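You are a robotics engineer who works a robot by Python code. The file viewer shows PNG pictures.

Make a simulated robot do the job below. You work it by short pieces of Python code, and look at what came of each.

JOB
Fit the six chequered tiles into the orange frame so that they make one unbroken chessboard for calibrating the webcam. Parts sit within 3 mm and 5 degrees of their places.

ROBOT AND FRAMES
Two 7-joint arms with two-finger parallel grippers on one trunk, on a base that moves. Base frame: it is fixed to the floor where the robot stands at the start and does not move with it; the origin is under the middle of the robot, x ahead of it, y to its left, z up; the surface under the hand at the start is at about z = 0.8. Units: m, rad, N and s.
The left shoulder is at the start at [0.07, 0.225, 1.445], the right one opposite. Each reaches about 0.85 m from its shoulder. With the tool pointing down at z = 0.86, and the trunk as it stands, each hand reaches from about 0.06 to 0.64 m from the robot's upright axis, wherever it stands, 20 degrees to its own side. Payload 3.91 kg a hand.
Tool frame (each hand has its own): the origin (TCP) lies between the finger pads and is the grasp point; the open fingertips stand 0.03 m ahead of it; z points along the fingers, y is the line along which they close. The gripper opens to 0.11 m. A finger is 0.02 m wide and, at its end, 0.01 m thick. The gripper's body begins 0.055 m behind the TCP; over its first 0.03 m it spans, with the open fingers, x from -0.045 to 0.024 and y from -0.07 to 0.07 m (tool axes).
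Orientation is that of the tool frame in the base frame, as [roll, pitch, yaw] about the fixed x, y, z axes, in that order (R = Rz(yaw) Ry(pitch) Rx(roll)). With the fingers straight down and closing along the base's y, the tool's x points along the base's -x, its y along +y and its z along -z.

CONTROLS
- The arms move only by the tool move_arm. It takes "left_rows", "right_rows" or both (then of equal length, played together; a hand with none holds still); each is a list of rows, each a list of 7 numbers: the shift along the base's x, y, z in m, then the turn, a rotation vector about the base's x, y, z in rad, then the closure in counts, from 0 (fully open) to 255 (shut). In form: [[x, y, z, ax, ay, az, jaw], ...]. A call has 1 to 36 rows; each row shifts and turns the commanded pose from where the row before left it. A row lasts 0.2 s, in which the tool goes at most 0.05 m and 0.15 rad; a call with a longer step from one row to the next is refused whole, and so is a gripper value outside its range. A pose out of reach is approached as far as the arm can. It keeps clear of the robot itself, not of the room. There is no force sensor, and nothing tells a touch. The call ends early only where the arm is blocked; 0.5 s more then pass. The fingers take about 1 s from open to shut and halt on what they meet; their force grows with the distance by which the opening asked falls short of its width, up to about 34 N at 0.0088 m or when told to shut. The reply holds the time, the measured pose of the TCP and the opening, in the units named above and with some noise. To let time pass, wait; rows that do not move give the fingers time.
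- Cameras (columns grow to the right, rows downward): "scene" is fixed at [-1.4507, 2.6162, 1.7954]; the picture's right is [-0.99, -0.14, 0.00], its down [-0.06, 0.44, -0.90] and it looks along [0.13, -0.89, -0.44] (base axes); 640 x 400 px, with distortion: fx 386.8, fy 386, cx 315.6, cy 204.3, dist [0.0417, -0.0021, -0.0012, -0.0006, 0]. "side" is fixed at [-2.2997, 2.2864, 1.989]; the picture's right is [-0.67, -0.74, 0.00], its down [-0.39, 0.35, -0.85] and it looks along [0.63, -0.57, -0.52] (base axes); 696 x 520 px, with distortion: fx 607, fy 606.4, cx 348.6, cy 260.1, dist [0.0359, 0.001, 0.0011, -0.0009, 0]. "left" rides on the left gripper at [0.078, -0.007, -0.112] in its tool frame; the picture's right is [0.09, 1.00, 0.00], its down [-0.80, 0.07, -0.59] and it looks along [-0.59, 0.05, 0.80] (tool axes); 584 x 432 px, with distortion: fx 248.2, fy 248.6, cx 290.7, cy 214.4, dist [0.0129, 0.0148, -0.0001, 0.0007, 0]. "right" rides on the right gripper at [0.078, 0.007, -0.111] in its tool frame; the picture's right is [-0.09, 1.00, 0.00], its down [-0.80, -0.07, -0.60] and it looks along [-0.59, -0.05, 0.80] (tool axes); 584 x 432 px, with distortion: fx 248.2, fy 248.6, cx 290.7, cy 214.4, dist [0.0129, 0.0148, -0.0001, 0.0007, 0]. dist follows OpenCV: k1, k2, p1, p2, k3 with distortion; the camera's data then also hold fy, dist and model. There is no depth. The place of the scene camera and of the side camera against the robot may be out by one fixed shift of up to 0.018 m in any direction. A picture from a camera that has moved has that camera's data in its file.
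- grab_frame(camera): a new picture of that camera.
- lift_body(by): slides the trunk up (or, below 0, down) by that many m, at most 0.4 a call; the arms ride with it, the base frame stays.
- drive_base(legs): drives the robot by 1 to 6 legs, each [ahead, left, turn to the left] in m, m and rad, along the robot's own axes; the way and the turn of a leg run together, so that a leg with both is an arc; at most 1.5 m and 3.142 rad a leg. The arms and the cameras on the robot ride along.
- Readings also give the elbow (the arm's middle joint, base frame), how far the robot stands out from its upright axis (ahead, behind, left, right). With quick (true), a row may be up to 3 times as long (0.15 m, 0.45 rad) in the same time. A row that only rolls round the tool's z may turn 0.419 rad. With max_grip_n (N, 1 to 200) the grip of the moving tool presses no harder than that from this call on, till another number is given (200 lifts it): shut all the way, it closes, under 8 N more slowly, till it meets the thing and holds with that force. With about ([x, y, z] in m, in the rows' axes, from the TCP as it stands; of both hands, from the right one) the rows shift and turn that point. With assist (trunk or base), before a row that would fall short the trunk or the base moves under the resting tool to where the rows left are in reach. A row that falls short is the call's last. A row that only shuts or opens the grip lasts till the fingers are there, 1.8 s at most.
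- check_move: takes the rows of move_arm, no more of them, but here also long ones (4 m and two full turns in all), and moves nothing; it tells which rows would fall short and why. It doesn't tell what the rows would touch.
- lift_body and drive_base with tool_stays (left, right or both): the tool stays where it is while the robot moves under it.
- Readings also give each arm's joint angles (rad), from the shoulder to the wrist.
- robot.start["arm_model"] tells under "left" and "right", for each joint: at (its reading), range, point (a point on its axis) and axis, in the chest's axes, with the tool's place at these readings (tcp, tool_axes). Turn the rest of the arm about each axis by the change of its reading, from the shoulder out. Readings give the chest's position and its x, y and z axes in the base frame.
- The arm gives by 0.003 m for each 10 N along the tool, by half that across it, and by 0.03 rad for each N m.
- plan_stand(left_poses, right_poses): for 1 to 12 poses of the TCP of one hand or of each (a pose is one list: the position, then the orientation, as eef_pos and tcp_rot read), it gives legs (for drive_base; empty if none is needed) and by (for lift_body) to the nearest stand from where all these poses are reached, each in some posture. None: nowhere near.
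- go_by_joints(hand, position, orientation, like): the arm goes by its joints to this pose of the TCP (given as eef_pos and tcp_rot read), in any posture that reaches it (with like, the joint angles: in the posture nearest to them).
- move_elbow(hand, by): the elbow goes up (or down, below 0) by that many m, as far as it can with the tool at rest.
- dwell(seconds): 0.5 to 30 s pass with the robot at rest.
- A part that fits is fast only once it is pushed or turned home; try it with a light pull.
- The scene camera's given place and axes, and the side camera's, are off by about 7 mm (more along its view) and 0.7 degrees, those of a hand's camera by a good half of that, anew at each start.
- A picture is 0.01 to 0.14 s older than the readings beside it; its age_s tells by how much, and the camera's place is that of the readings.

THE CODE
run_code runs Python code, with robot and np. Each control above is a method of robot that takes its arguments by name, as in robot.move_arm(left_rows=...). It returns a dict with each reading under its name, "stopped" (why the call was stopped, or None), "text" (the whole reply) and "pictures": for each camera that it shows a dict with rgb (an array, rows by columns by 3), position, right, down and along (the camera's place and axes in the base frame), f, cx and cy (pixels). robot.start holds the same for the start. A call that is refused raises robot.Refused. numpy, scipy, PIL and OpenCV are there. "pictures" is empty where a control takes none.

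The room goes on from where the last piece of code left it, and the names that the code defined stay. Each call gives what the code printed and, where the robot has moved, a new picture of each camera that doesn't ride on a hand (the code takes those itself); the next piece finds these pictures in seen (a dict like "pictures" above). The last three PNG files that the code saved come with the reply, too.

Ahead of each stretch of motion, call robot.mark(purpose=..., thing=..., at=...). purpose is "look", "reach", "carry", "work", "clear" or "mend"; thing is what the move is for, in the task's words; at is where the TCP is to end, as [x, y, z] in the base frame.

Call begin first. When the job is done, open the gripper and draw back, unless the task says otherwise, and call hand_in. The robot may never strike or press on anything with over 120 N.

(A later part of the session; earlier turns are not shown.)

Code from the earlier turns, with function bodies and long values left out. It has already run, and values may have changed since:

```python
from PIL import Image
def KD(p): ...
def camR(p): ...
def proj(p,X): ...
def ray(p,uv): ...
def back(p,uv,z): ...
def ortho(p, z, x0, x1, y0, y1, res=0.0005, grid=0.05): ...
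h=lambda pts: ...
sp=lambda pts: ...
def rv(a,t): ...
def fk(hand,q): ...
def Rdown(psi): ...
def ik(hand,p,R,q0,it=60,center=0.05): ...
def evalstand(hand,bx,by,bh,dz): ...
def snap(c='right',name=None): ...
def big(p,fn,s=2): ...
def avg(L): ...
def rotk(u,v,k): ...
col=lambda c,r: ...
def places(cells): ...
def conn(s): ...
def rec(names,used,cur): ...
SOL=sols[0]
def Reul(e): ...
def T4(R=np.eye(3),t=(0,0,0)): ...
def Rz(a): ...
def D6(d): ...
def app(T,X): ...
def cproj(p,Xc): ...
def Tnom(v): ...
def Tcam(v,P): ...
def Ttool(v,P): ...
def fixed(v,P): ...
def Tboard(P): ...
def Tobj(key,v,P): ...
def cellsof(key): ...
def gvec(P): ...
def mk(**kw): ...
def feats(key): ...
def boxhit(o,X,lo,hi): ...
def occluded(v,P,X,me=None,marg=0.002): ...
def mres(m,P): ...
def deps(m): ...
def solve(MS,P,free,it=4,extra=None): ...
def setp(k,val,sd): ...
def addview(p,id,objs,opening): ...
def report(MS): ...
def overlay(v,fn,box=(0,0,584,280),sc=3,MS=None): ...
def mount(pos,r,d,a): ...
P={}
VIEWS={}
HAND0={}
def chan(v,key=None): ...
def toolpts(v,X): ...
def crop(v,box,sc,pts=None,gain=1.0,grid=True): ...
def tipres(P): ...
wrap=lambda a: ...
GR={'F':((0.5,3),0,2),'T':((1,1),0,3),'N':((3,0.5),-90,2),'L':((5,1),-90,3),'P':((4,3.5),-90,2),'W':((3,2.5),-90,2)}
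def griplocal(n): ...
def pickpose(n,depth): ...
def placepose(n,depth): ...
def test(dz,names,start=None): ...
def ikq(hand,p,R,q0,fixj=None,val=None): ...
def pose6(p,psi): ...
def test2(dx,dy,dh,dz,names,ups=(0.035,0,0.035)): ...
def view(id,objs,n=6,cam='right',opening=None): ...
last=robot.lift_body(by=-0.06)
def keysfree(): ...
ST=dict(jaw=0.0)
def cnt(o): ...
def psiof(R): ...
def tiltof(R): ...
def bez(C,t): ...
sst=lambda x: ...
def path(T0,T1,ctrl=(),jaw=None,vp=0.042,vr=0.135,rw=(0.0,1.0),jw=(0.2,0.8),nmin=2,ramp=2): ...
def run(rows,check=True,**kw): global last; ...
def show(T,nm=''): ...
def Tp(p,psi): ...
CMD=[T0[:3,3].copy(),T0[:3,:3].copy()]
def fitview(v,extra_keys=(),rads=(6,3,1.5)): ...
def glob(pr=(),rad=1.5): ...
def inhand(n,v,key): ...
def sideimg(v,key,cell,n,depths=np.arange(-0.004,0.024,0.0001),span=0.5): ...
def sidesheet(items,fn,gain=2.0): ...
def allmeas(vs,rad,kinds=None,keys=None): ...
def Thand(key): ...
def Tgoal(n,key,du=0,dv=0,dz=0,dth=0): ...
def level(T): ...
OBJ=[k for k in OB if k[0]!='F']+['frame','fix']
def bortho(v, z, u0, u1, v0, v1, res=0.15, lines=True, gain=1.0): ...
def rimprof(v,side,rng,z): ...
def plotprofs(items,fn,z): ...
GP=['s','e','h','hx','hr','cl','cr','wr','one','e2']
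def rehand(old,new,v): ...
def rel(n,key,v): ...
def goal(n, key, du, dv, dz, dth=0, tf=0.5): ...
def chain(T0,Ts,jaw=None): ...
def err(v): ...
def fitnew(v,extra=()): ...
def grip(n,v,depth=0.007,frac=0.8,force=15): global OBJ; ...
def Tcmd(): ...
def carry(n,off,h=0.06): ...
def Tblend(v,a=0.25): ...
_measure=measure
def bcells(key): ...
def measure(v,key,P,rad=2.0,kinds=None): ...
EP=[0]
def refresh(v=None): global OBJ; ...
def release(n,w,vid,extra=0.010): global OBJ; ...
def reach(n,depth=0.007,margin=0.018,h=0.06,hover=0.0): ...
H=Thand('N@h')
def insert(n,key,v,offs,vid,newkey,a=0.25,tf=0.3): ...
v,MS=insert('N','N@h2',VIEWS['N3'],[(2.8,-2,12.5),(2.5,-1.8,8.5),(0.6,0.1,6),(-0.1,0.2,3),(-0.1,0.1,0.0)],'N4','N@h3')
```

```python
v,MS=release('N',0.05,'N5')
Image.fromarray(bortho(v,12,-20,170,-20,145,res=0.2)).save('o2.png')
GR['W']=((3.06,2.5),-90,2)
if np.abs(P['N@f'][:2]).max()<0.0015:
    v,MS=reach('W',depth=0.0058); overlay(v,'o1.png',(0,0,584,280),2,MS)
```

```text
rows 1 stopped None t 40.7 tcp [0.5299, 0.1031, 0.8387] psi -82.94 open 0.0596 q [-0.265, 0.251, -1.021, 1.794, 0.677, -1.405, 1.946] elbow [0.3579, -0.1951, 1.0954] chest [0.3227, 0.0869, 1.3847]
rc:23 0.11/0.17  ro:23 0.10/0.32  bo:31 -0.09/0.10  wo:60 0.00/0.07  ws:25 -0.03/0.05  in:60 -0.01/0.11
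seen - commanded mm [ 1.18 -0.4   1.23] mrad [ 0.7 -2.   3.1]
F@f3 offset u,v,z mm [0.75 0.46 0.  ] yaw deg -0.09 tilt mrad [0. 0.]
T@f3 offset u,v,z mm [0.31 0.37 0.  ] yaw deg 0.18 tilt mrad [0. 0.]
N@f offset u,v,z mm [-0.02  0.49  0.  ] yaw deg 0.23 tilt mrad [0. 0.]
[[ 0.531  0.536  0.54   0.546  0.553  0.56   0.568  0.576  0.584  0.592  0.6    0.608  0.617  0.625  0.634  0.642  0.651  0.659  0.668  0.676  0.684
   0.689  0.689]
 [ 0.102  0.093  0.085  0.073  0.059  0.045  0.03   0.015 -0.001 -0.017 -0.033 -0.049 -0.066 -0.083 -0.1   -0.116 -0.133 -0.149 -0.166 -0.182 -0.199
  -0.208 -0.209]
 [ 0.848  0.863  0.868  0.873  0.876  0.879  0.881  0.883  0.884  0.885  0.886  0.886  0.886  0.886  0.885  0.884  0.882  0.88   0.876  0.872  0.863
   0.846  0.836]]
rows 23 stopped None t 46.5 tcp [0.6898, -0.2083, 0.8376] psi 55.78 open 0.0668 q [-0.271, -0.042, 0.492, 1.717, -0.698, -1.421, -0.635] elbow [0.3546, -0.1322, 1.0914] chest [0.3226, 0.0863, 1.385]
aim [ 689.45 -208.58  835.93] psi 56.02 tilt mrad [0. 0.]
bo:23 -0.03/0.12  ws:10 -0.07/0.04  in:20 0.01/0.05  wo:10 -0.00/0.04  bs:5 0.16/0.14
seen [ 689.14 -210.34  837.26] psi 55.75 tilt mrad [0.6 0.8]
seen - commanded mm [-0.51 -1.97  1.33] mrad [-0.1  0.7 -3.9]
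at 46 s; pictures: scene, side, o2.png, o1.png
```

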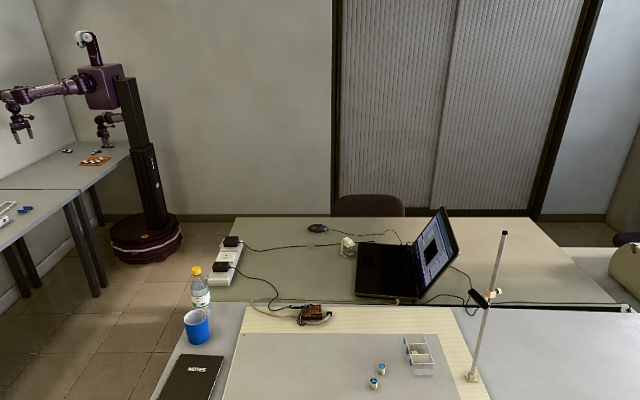

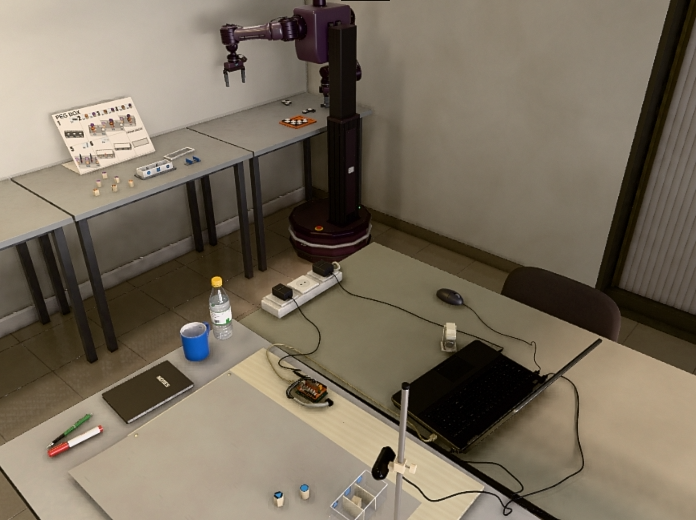

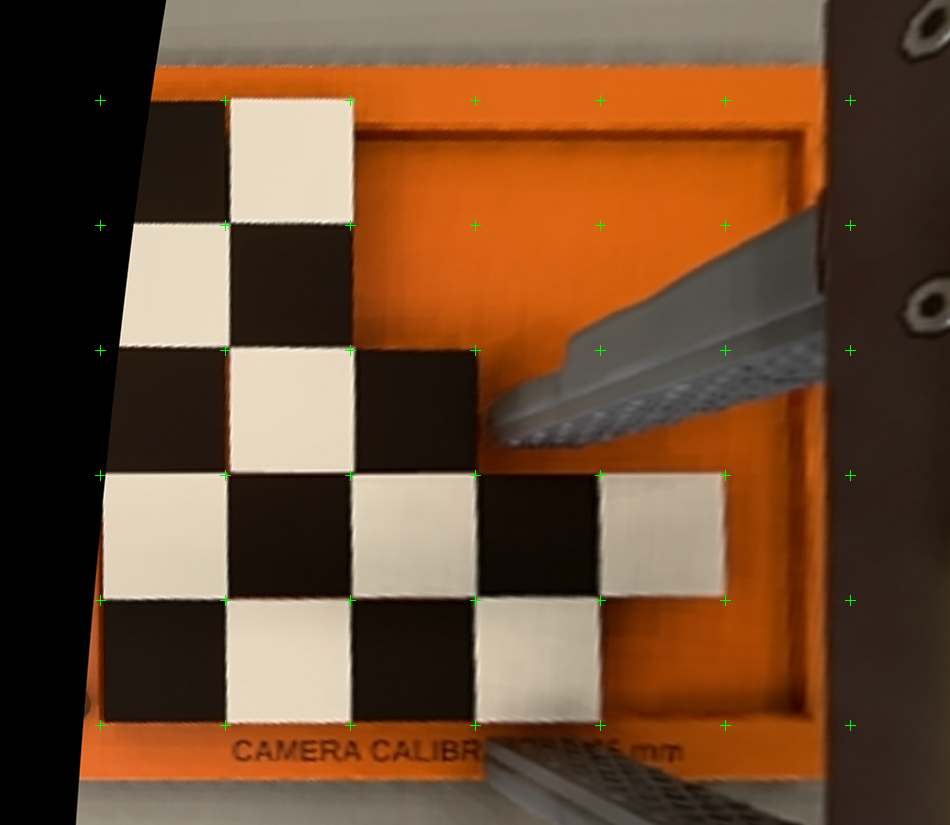

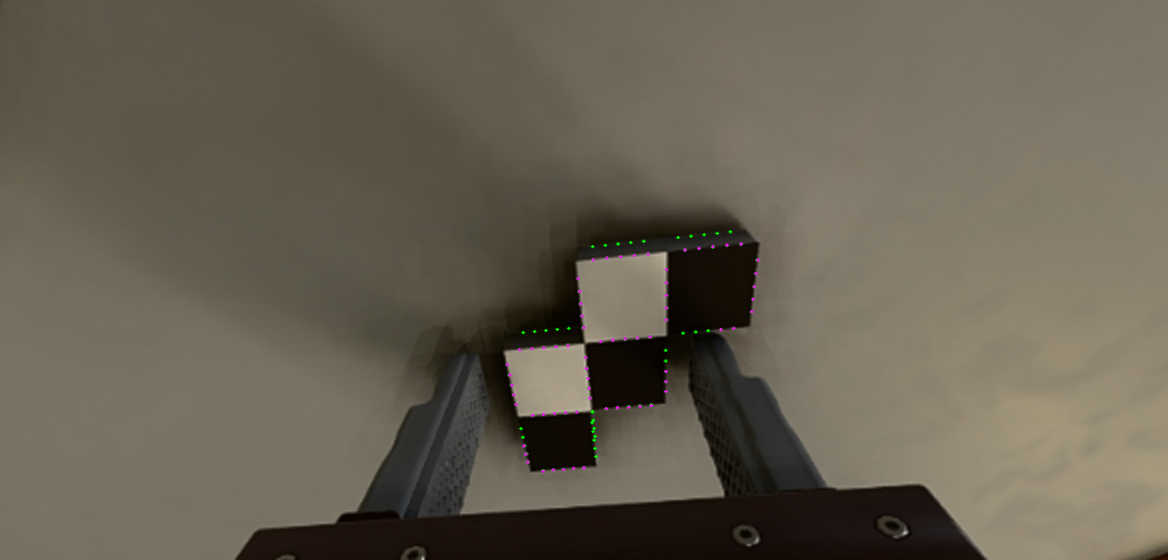

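```python
v,MS=grip('W',VIEWS['W1'],depth=0.0058,frac=0.75)
H=Thand('W@h'); print('depth',0.03-H[2,3])
overlay(v,'o1.png',(150,60,430,270),3,MS)
if abs(last['right_opening']-0.049)<0.001 and 0.0043<0.03-H[2,3]<0.0075:
    v,MS=carry('W',(3.0,2.8,16.5))
    overlay(v,'o2.png',(50,0,534,270),3,MS)
```

```text
corr [  0.0002   0.0013  -0.001   -0.0004  -0.0006   0.0037 125.1818]
rows 2 stopped None t 48.2 tcp [0.6898, -0.2073, 0.8348] psi 56.18 open 0.0488 q [-0.271, -0.035, 0.48, 1.71, -0.695, -1.422, -0.634] elbow [0.3521, -0.1354, 1.0909] chest [0.3228, 0.0862, 1.385]
bo:23 0.01/0.13  ws:10 -0.05/0.11  in:20 -0.01/0.09  wo:5 -0.03/0.13  bs:5 0.16/0.05
 [ 688.57 -207.55  836.06] psi 56.29 tilt mrad [0.4 7.5]
seen - commanded mm [-1.31 -0.5   1.13] mrad [0.1 8.  1.9]
[[ 0.99999  0.00382  0.0016   0.00099]
 [ 0.00381 -0.99997  0.00714  0.01258]
 [ 0.00162 -0.00713 -0.99997  0.02312]
 [ 0.       0.       0.       1.     ]]
depth 0.0068781487004747725
[[ 0.69   0.687  0.685  0.68   0.676  0.67   0.665  0.659  0.652  0.646  0.64   0.633  0.627  0.62   0.614  0.608  0.602  0.596  0.591  0.588  0.584
   0.584]
 [-0.207 -0.201 -0.193 -0.18  -0.166 -0.15  -0.133 -0.115 -0.097 -0.078 -0.059 -0.04  -0.021 -0.002  0.017  0.035  0.053  0.069  0.085  0.095  0.105
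   0.107]
 [ 0.845  0.859  0.865  0.871  0.876  0.879  0.882  0.884  0.886  0.887  0.888  0.888  0.888  0.888  0.887  0.886  0.884  0.882  0.878  0.874  0.866
   0.855]]
rows 22 stopped None t 53.6 tcp [0.5836, 0.1066, 0.856] psi -82.71 open 0.0488 q [-0.199, 0.176, -0.918, 1.768, 0.681, -1.487, 1.826] elbow [0.3742, -0.1725, 1.089] chest [0.3218, 0.0867, 1.3855]
aim [583.55 107.12 855.36] psi -82.87 tilt mrad [0. 0.]
rc:19 0.00/0.19  ro:30 -0.01/0.21  bo:38 -0.08/0.26  wo:60 -0.01/0.12  in:75 -0.02/0.11  ws:20 -0.01/0.08  bs:6 -0.02/0.09
[ 0.00004  0.00007  0.00007 -0.00461  0.00173  0.00085]
W@h2 offset u,v,z mm [ 3.28  3.53 16.21] yaw deg 0.27 tilt mrad [-5.2 -2.2]
seen - commanded mm [ 0.69 -0.48 -0.32] mrad [0.8 2.1 4.9]
at 54 s; pictures: scene, side, o1.png, o2.png
```

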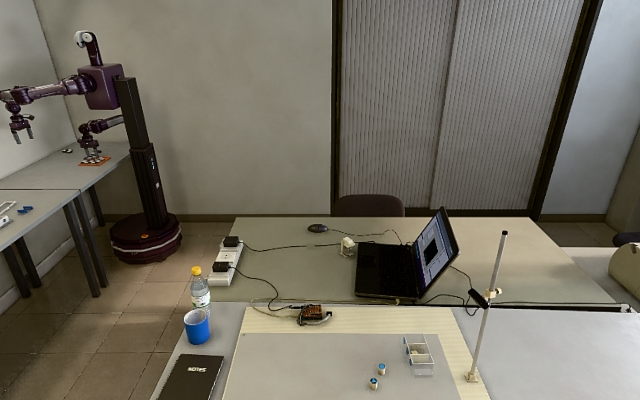

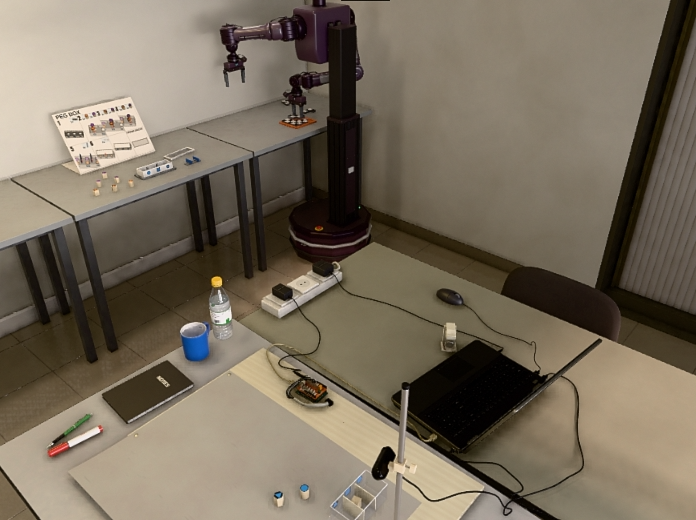

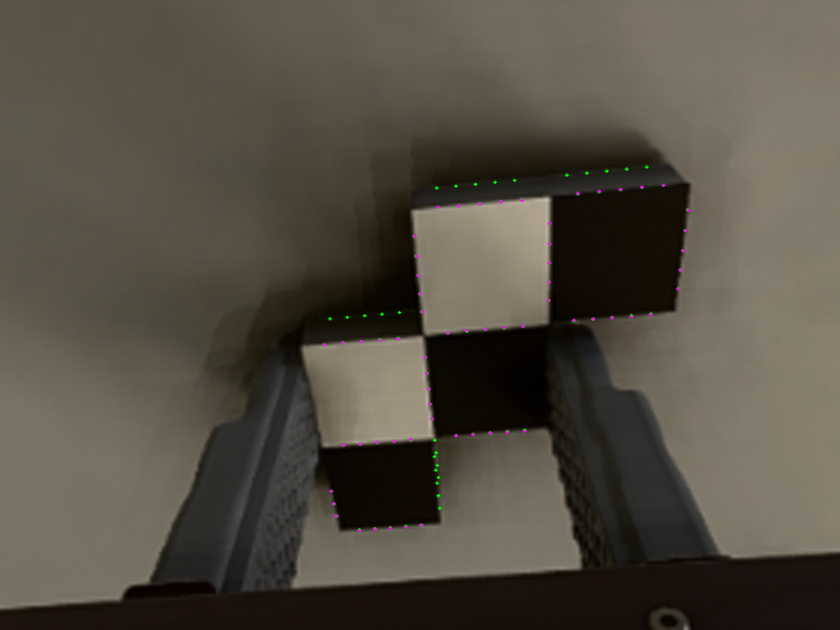

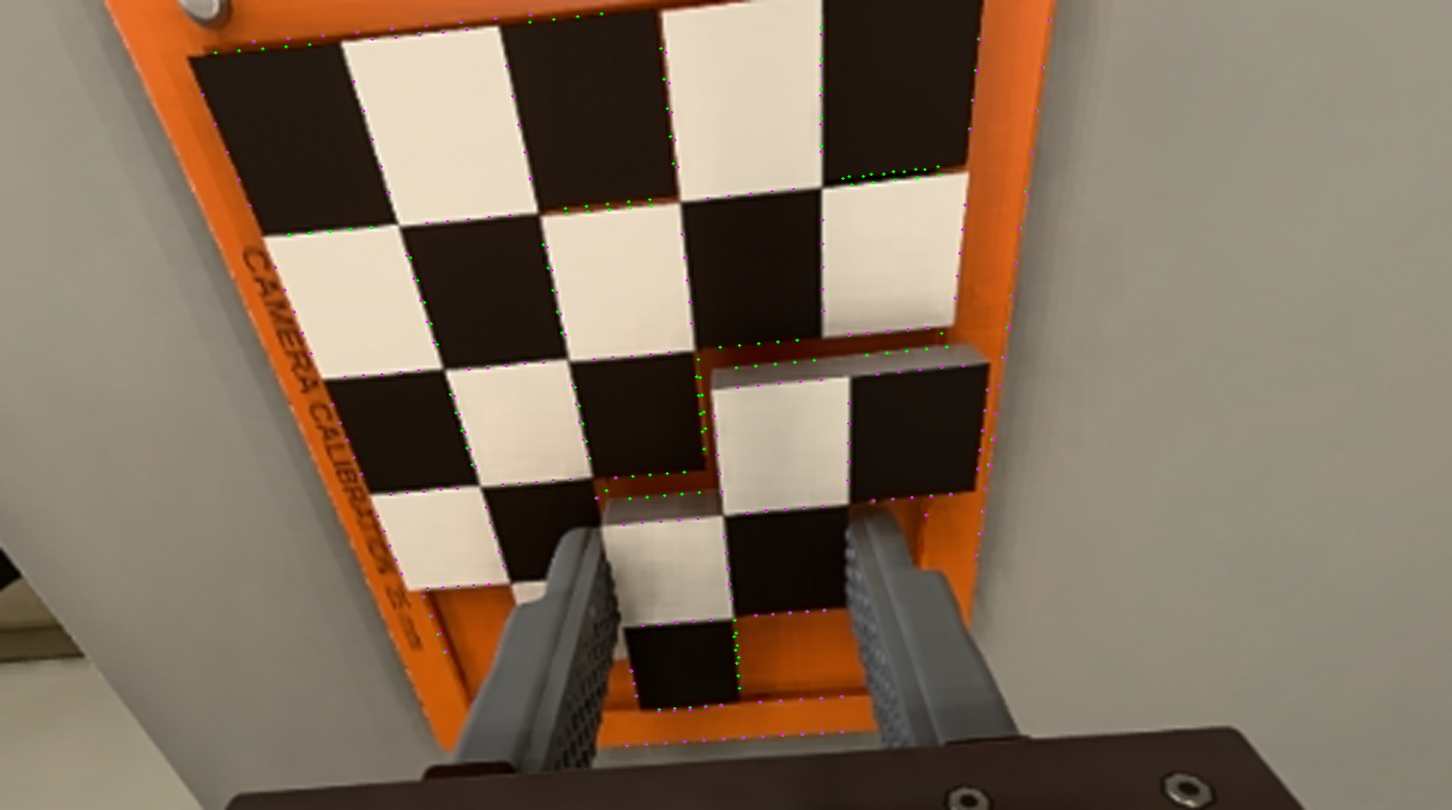

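```python
MS=glob(['m:right'])
print('depth',0.03-Thand('W@h2')[2,3])
v,MS=insert('W','W@h2',VIEWS['W3'],[(2.7,2.7,12.5),(2.3,2.3,9),(0.9,0.9,8.0),(-0.3,-0.3,7.7)],'W4','W@h3')
overlay(v,'o2.png',(50,0,534,270),3,MS)
```

```text
bo:585 0.00/0.14  bs:311 -0.03/0.15  in:986 -0.01/0.09  wo:769 0.00/0.08  ws:376 0.02/0.09  ro:437 -0.01/0.15  rc:585 -0.00/0.15  rv:2 -0.30/0.48
m:right [-0.00051 -0.00166 -0.00214  0.00254 -0.00428  0.00634] [0.00011 0.00014 0.00018 0.00046 0.00055 0.00061]
depth 0.006979265433957035
[[-0.5  0.1 -3.9  0.7 -1.9 -2. ]
 [-0.4  0.3 -3.5  0.   0.   0. ]
 [-1.6  1.2 -1.   0.   0.   0. ]
 [-1.3  1.  -0.3  0.   0.   0. ]]
rows 4 stopped None t 54.6 tcp [0.5798, 0.1084, 0.8473] psi -83.11 open 0.0487 q [-0.204, 0.168, -0.925, 1.744, 0.686, -1.461, 1.834] elbow [0.3751, -0.1714, 1.0929] chest [0.3218, 0.0863, 1.3855]
rc:23 -0.19/0.22  ro:19 -0.09/0.79  bo:42 -0.01/0.13  ws:35 -0.02/0.07  wo:58 -0.02/0.12  in:73 -0.02/0.10  bs:5 0.01/0.07
[ 0.00003  0.00001  0.00005 -0.00087 -0.00358  0.00055]
W@h3 offset u,v,z mm [0.66 0.64 9.18] yaw deg -0.03 tilt mrad [ 1.9 -0.3]
seen - commanded mm [ 0.94 -1.21  1.33] mrad [ 0.1 -1.5  0.8]
F@f4 offset u,v,z mm [0.89 0.39 0.  ] yaw deg -0.08 tilt mrad [0. 0.]
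T@f4 offset u,v,z mm [-0.04  0.22  0.  ] yaw deg 0.04 tilt mrad [0. 0.]
N@f4 offset u,v,z mm [-0.54  0.19  0.  ] yaw deg 0.16 tilt mrad [0. 0.]
at 55 s; pictures: scene, side, o2.png
```

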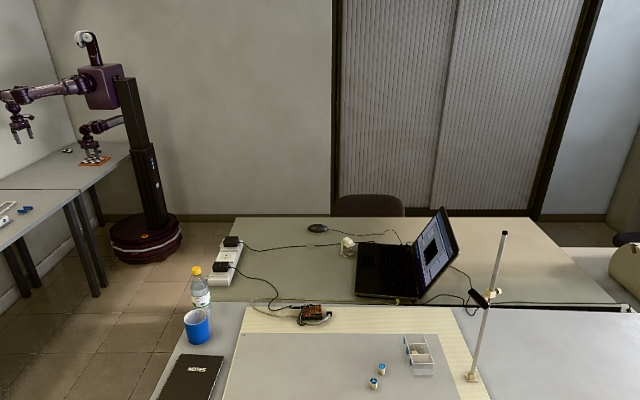

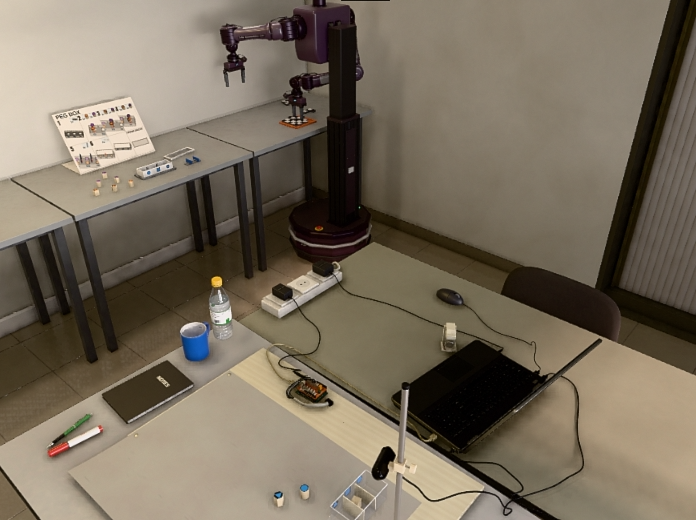

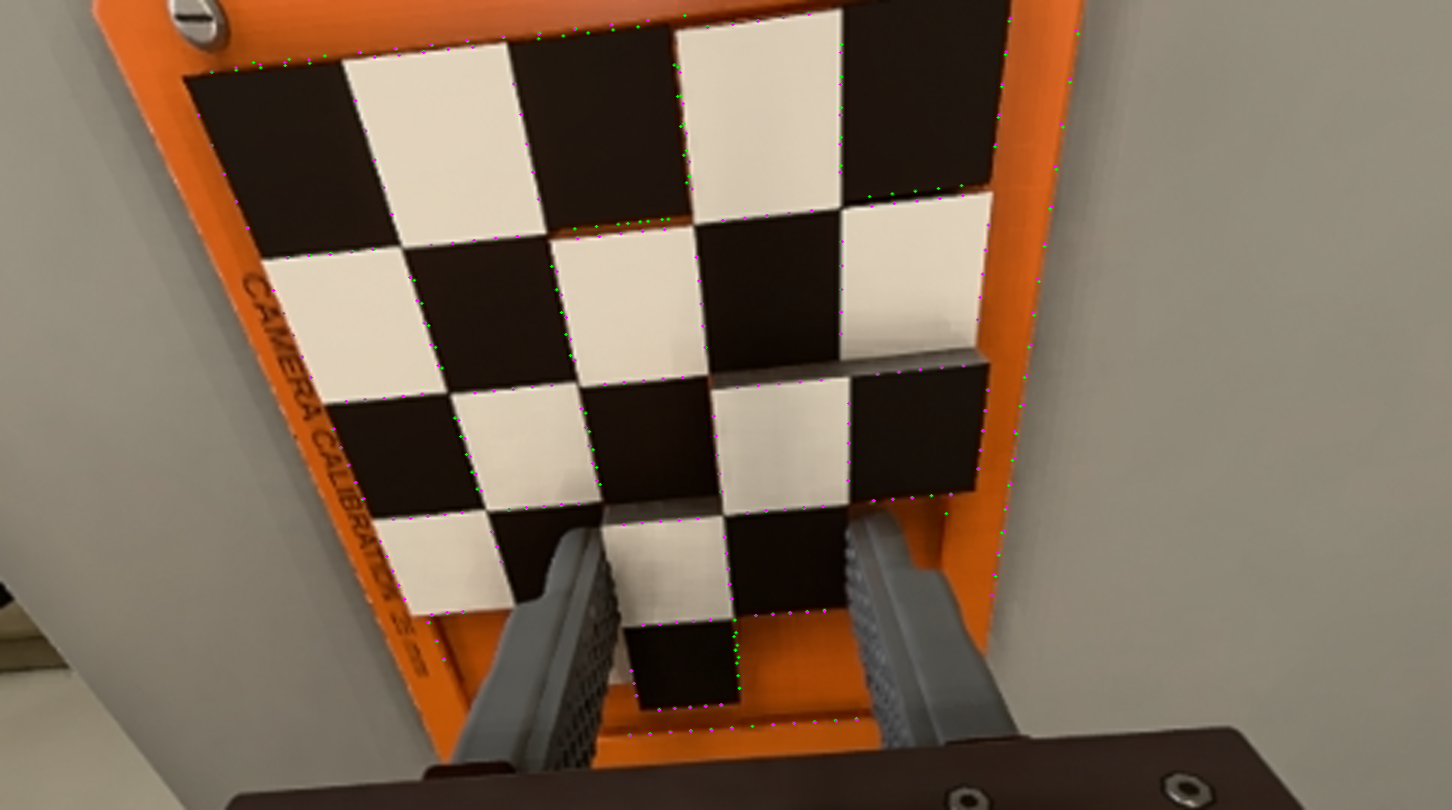

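```python
def nudge(n,key,dp,vid,newkey):
    w=Tboard(P)[:3,:3]@np.array(dp)*1e-3
    run([[*map(float,w),0,0,0,ST['jaw']]],check=False); ks=refresh()
    v=view(vid,OBJ+[key]); rehand(key,newkey,v)
    MS=fitnew(v,[newkey]+ks); print(P[newkey]); rel(n,newkey,v); err(v)
    for k in ks: rel(k[0],k,v)
    return v,MS
v,MS=nudge('W','W@h3',(0,0,1.0),'W5','W@h4')
Image.fromarray(crop(v,(190,100,410,250),6)).save('o1.png')
```

```text
rows 1 stopped None t 55.1 tcp [0.5792, 0.1099, 0.849] psi -83.11 open 0.0488 q [-0.204, 0.169, -0.932, 1.747, 0.689, -1.459, 1.838] elbow [0.3738, -0.1696, 1.0863] chest [0.3218, 0.0867, 1.3854]
rc:28 -0.15/0.26  ro:11 -0.15/0.38  bo:38 -0.03/0.16  ws:35 -0.00/0.10  wo:58 -0.03/0.17  in:73 -0.00/0.10  bs:5 0.03/0.08
[-0.00001 -0.00001 -0.00001  0.00007  0.00063 -0.00029]
W@h4 offset u,v,z mm [-0.55 -0.71  9.58] yaw deg -0.19 tilt mrad [2.4 0.8]
seen - commanded mm [-0.58 -0.18  0.74] mrad [ 1.9 -1.8 -1.6]
F@f5 offset u,v,z mm [-0.01 -0.07  0.  ] yaw deg -0.16 tilt mrad [0. 0.]
T@f5 offset u,v,z mm [-0.08  0.28  0.  ] yaw deg -0.02 tilt mrad [0. 0.]
N@f5 offset u,v,z mm [-0.51 -0.24  0.  ] yaw deg -0.09 tilt mrad [0. 0.]
at 55 s; pictures: scene, side, o1.png
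```

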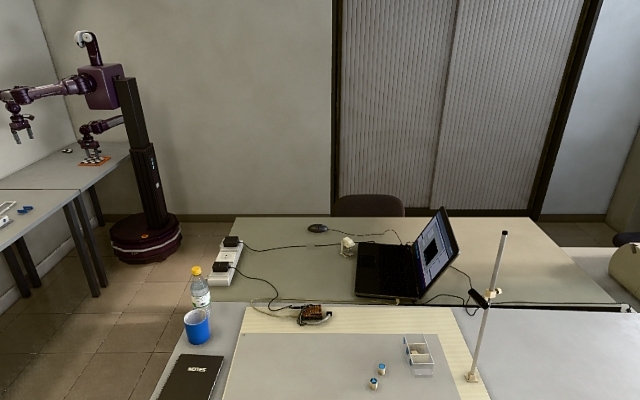

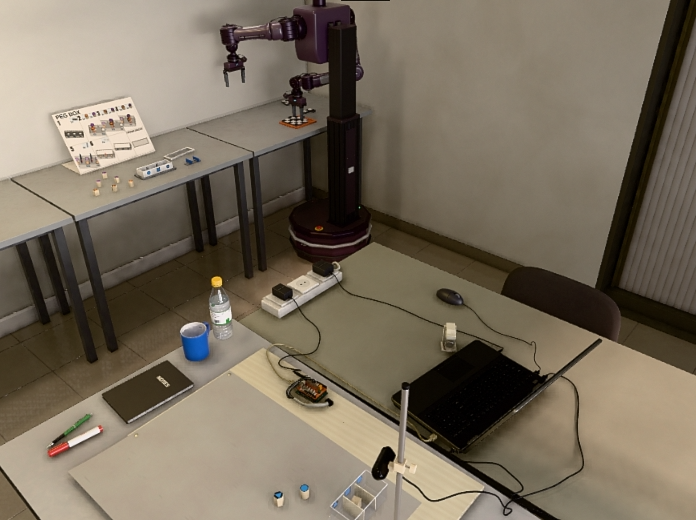

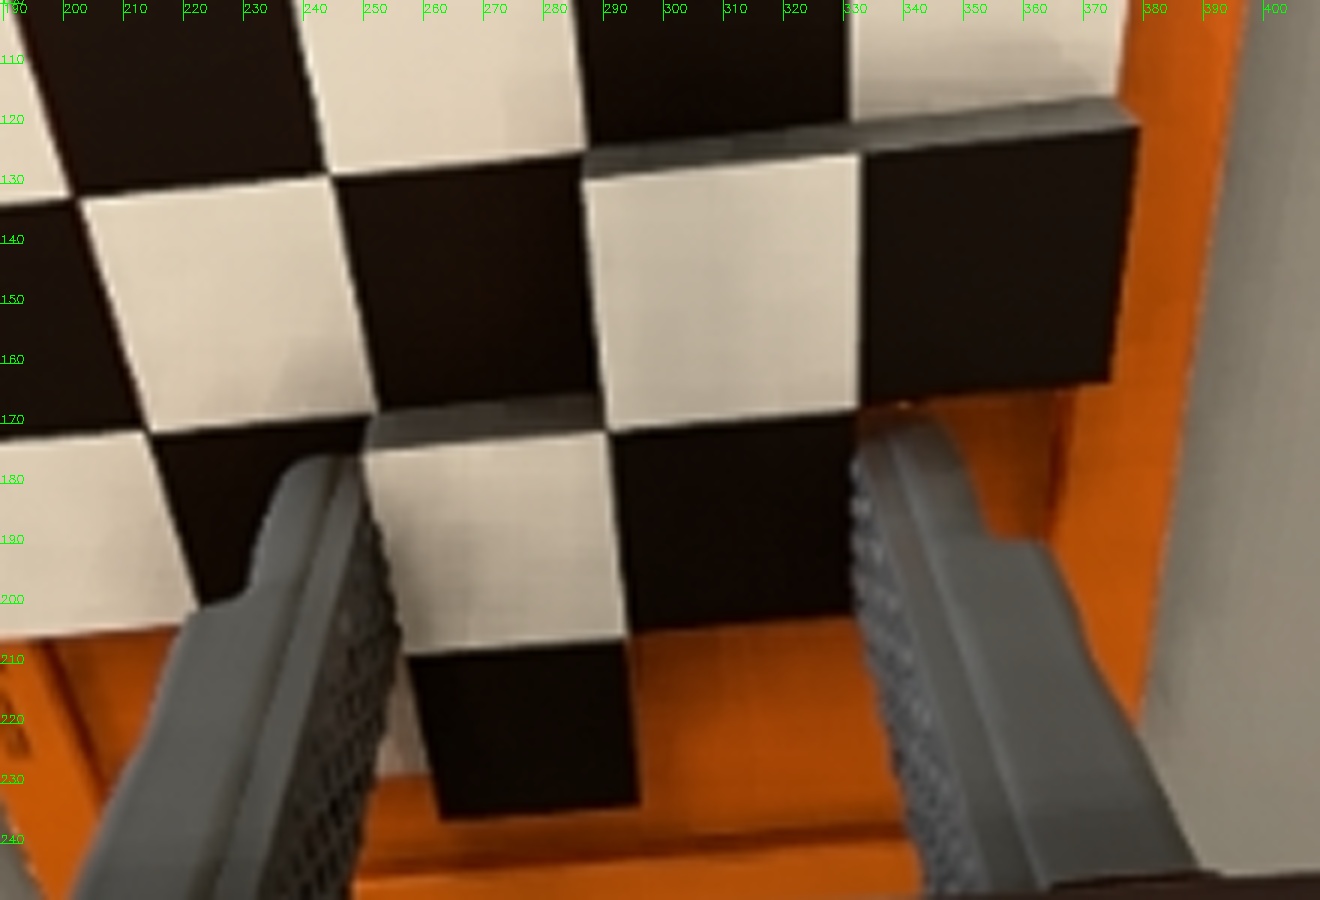

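```python
v,MS=release('W',0.05,'W6')
def flat(n,v):
    # free 6-dof fit of one placed tile, to see whether it lies flat
    key=[k for k in v['objs'] if k[0]==n and '@f' in k][0]; kx=n+'@x'
    HAND0[kx]=Tobj(key,v,P); setp(kx,np.zeros(6),[0.003]*3+[0.05]*3)
    v2=dict(v); v2['objs']=[kx if k==key else k for k in v['objs']]
    for rad in (3,1.5):
        MS=allmeas([v2],rad,None,[kx]); sd=solve(MS,P,[kx])
    rel(n,kx,v2); print('   sd',sd[kx].round(4)); P.pop(kx)
flat('W',v)
Image.fromarray(crop(v,(190,100,410,250),6)).save('o1.png')
Image.fromarray(bortho(v,12,-20,170,-20,145,res=0.2)).save('o2.png')
```

```text
rows 1 stopped None t 56.1 tcp [0.5796, 0.1096, 0.8491] psi -83.11 open 0.0598 q [-0.204, 0.169, -0.93, 1.745, 0.689, -1.461, 1.836] elbow [0.3728, -0.1703, 1.0923] chest [0.3217, 0.0867, 1.3855]
rc:31 -0.18/0.27  ro:16 0.18/0.51  bo:41 0.01/0.10  wo:68 -0.01/0.12  ws:40 -0.04/0.06  in:72 -0.01/0.06
seen - commanded mm [-0.33 -0.39  0.89] mrad [ 0.  -2.1 -2.3]
F@f6 offset u,v,z mm [-0.01 -0.23  0.  ] yaw deg -0.21 tilt mrad [0. 0.]
T@f6 offset u,v,z mm [-0.1   0.13  0.  ] yaw deg -0.07 tilt mrad [0. 0.]
N@f6 offset u,v,z mm [-0.49 -0.65  0.  ] yaw deg -0.04 tilt mrad [0. 0.]
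W@f offset u,v,z mm [-0.23  0.53  0.  ] yaw deg 0.11 tilt mrad [0. 0.]
W@x offset u,v,z mm [-0.24  0.53  0.03] yaw deg 0.16 tilt mrad [1.9 1.6]
   sd [0.0001 0.     0.0001 0.0039 0.0032 0.0016]
at 56 s; pictures: scene, side, o1.png, o2.png
```

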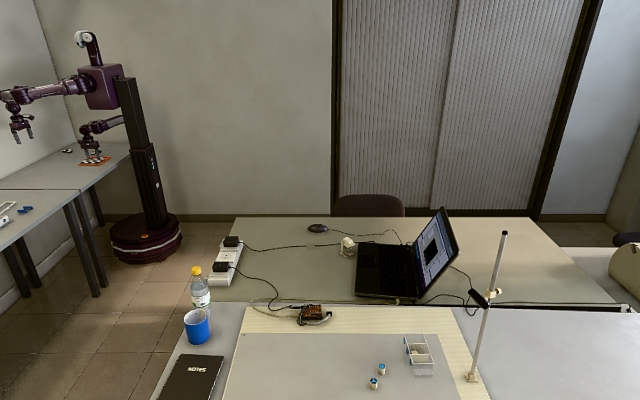

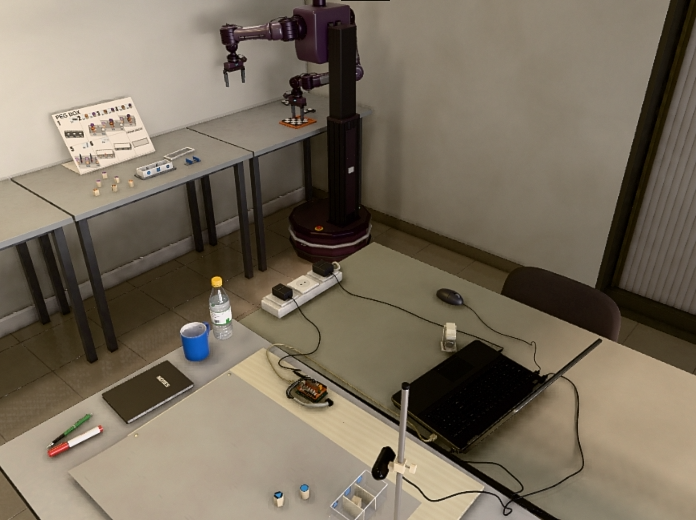

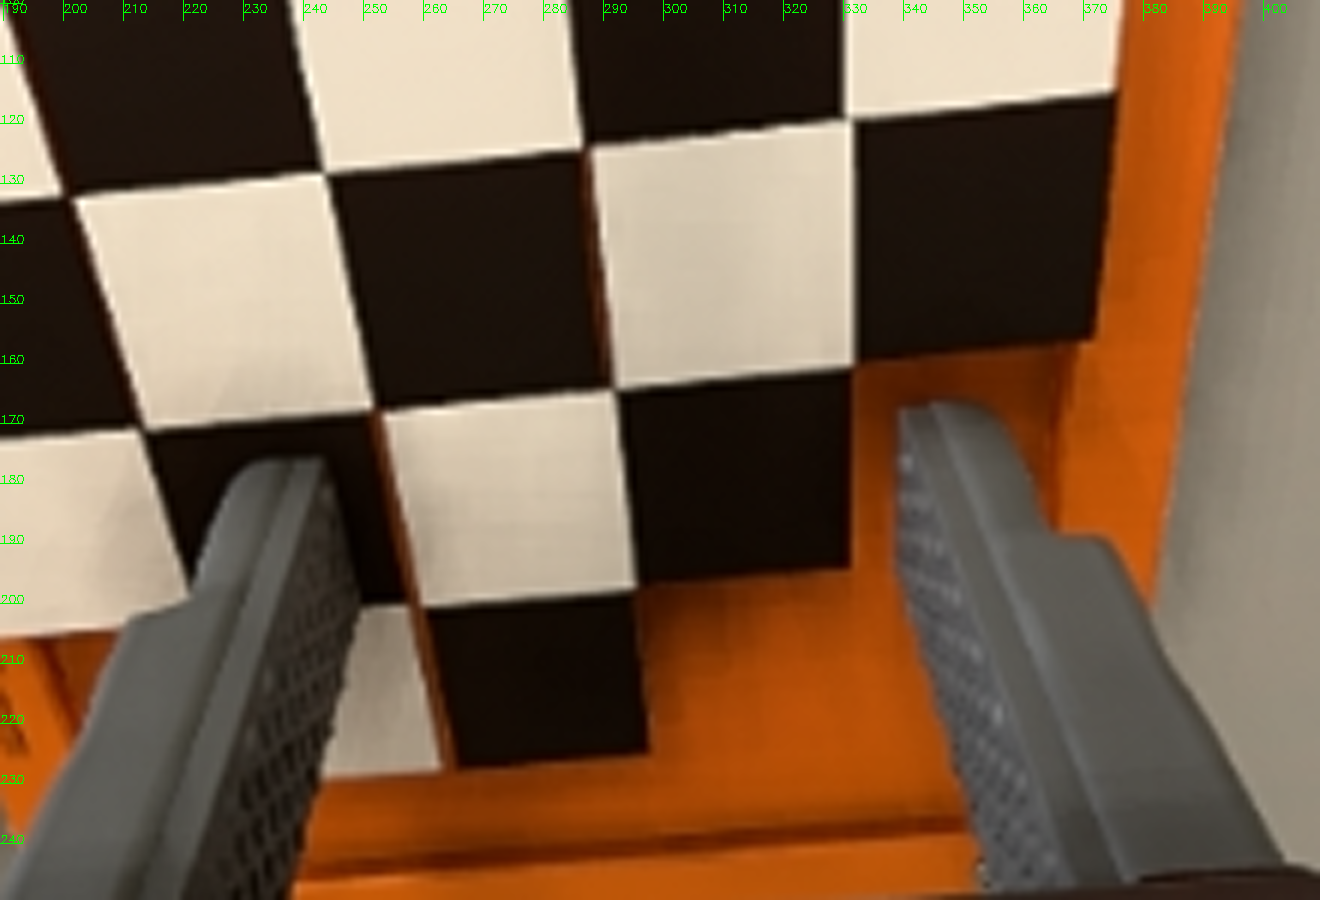

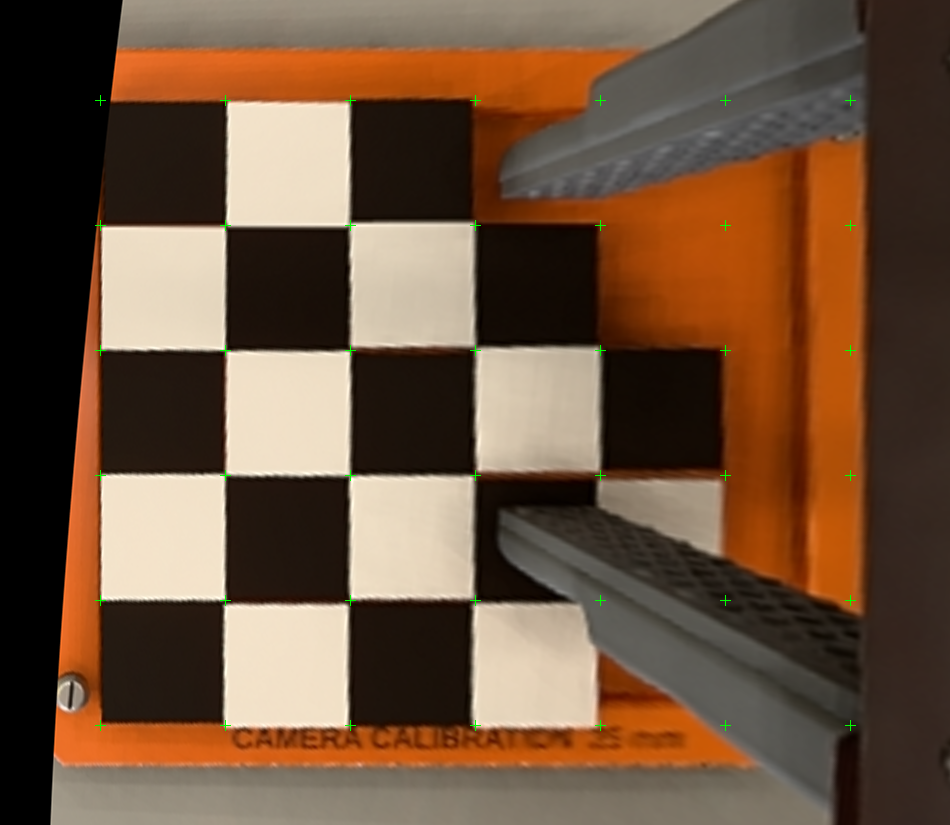

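```python
BIAS=np.array([0.0,-0.0004,0.0002])
v,MS=reach('L',depth=0.006); overlay(v,'o1.png',(0,0,584,280),2,MS)
```

```text
[[ 0.58   0.584  0.588  0.595  0.602  0.61   0.618  0.626  0.634  0.643  0.651  0.659  0.668  0.676  0.683  0.687  0.688]
 [ 0.109  0.104  0.097  0.088  0.077  0.066  0.054  0.042  0.029  0.017  0.004 -0.008 -0.021 -0.033 -0.044 -0.05  -0.05 ]
 [ 0.858  0.873  0.879  0.885  0.888  0.89   0.891  0.891  0.891  0.89   0.888  0.885  0.881  0.875  0.865  0.846  0.836]]
rows 17 stopped None t 60.1 tcp [0.687, -0.0506, 0.8366] psi 12.35 open 0.0928 q [-0.318, 0.058, -0.112, 1.761, -0.173, -1.433, 0.213] elbow [0.3458, -0.1533, 1.0932] chest [0.323, 0.0874, 1.3847]
aim [687.59 -49.89 835.76] psi 12.44 tilt mrad [0. 0.]
in:15 -0.09/0.07  wo:18 -0.05/0.06  ws:5 0.09/0.03  bo:5 0.11/0.06  bs:12 -0.01/0.10  rc:15 0.00/0.19  rv:7 -0.67/0.12  ro:8 0.13/0.06
seen [687.22 -51.46 835.7 ] psi 12.29 tilt mrad [3.8 0.4]
seen - commanded mm [-0.37 -1.97  0.14] mrad [ 3.2  0.9 -1.5]
at 60 s; pictures: scene, side, o1.png
```

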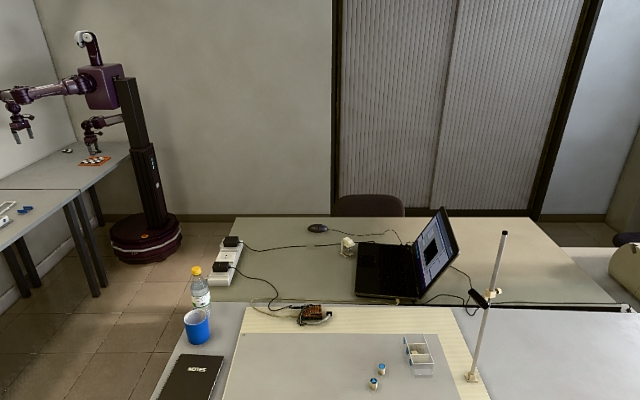

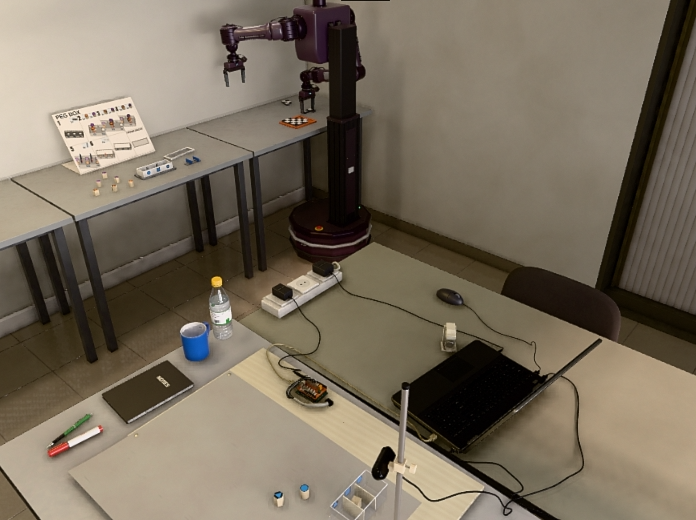

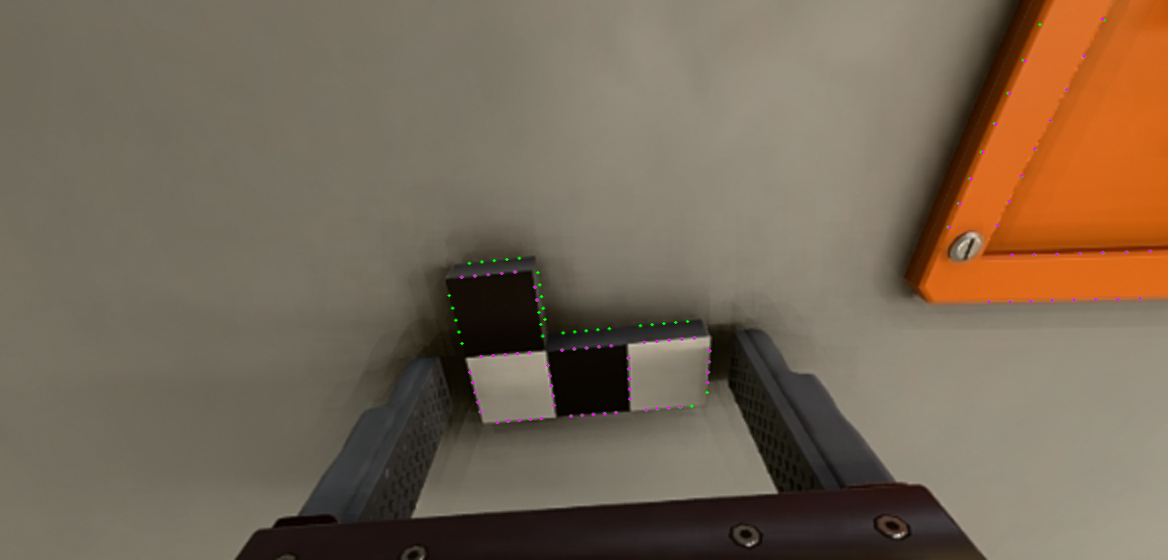

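```python
v,MS=grip('L',VIEWS['L1'],depth=0.006,frac=0.5)
H=Thand('L@h'); print('depth',0.03-H[2,3])
overlay(v,'o1.png',(150,60,430,270),3,MS)
if abs(last['right_opening']-0.074)<0.001 and 0.0043<0.03-H[2,3]<0.008:
    v,MS=carry('L',(2.2,-3.0,16.5))
    overlay(v,'o2.png',(100,0,584,270),3,MS)
```

```text
corr [ 0.0002  0.0008  0.     -0.0019 -0.0002  0.0012 67.2273]
rows 2 stopped None t 61.6 tcp [0.6875, -0.0499, 0.836] psi 12.30 open 0.0738 q [-0.312, 0.061, -0.119, 1.758, -0.169, -1.44, 0.218] elbow [0.3481, -0.1555, 1.0939] chest [0.3232, 0.0874, 1.3847]
rv:8 0.07/0.06  rc:10 -0.14/0.31  ro:8 -0.25/0.05  in:15 -0.02/0.07  wo:8 -0.08/0.05  ws:5 0.03/0.04  bo:5 0.15/0.17  bs:15 0.09/0.08
 [687.32 -49.98 836.28] psi 12.24 tilt mrad [0.6 3.5]
seen - commanded mm [-0.45 -1.28  0.69] mrad [ 1.9  4.1 -3.7]
[[-0.00215 -0.99999  0.00429 -0.00005]
 [-0.99999  0.00216  0.00377 -0.02497]
 [-0.00378 -0.00428 -0.99998  0.02333]
 [ 0.       0.       0.       1.     ]]
depth 0.0066722411251065004
[[ 0.688  0.685  0.679  0.671  0.661  0.65   0.639  0.627  0.615  0.604  0.592  0.58   0.569  0.559  0.552  0.547  0.546]
 [-0.049 -0.047 -0.043 -0.037 -0.03  -0.022 -0.014 -0.005  0.003  0.012  0.021  0.029  0.037  0.045  0.049  0.053  0.054]
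 [ 0.846  0.86   0.868  0.875  0.88   0.884  0.886  0.888  0.889  0.889  0.888  0.887  0.884  0.88   0.876  0.866  0.856]]
rows 17 stopped None t 65.5 tcp [0.5467, 0.0522, 0.8561] psi -83.28 open 0.0738 q [-0.377, 0.311, -0.862, 1.932, 0.686, -1.417, 1.805] elbow [0.335, -0.2189, 1.1114] chest [0.3217, 0.0868, 1.3845]
aim [546.14  53.96 855.78] psi -83.20 tilt mrad [0. 0.]
rc:14 0.04/0.22  ro:15 -0.05/0.30  wo:50 -0.03/0.13  in:56 -0.00/0.09  bo:41 0.00/0.11  ws:11 0.03/0.05  bs:15 0.07/0.12
[ 0.00006  0.00013 -0.00025  0.00374 -0.0013  -0.00091]
L@h2 offset u,v,z mm [ 3.2  -2.55 16.67] yaw deg -0.11 tilt mrad [-3.6 -6. ]
seen - commanded mm [ 0.56 -1.28  0.66] mrad [ 2.7 -1.8 -0.1]
at 65 s; pictures: scene, side, o1.png, o2.png
```

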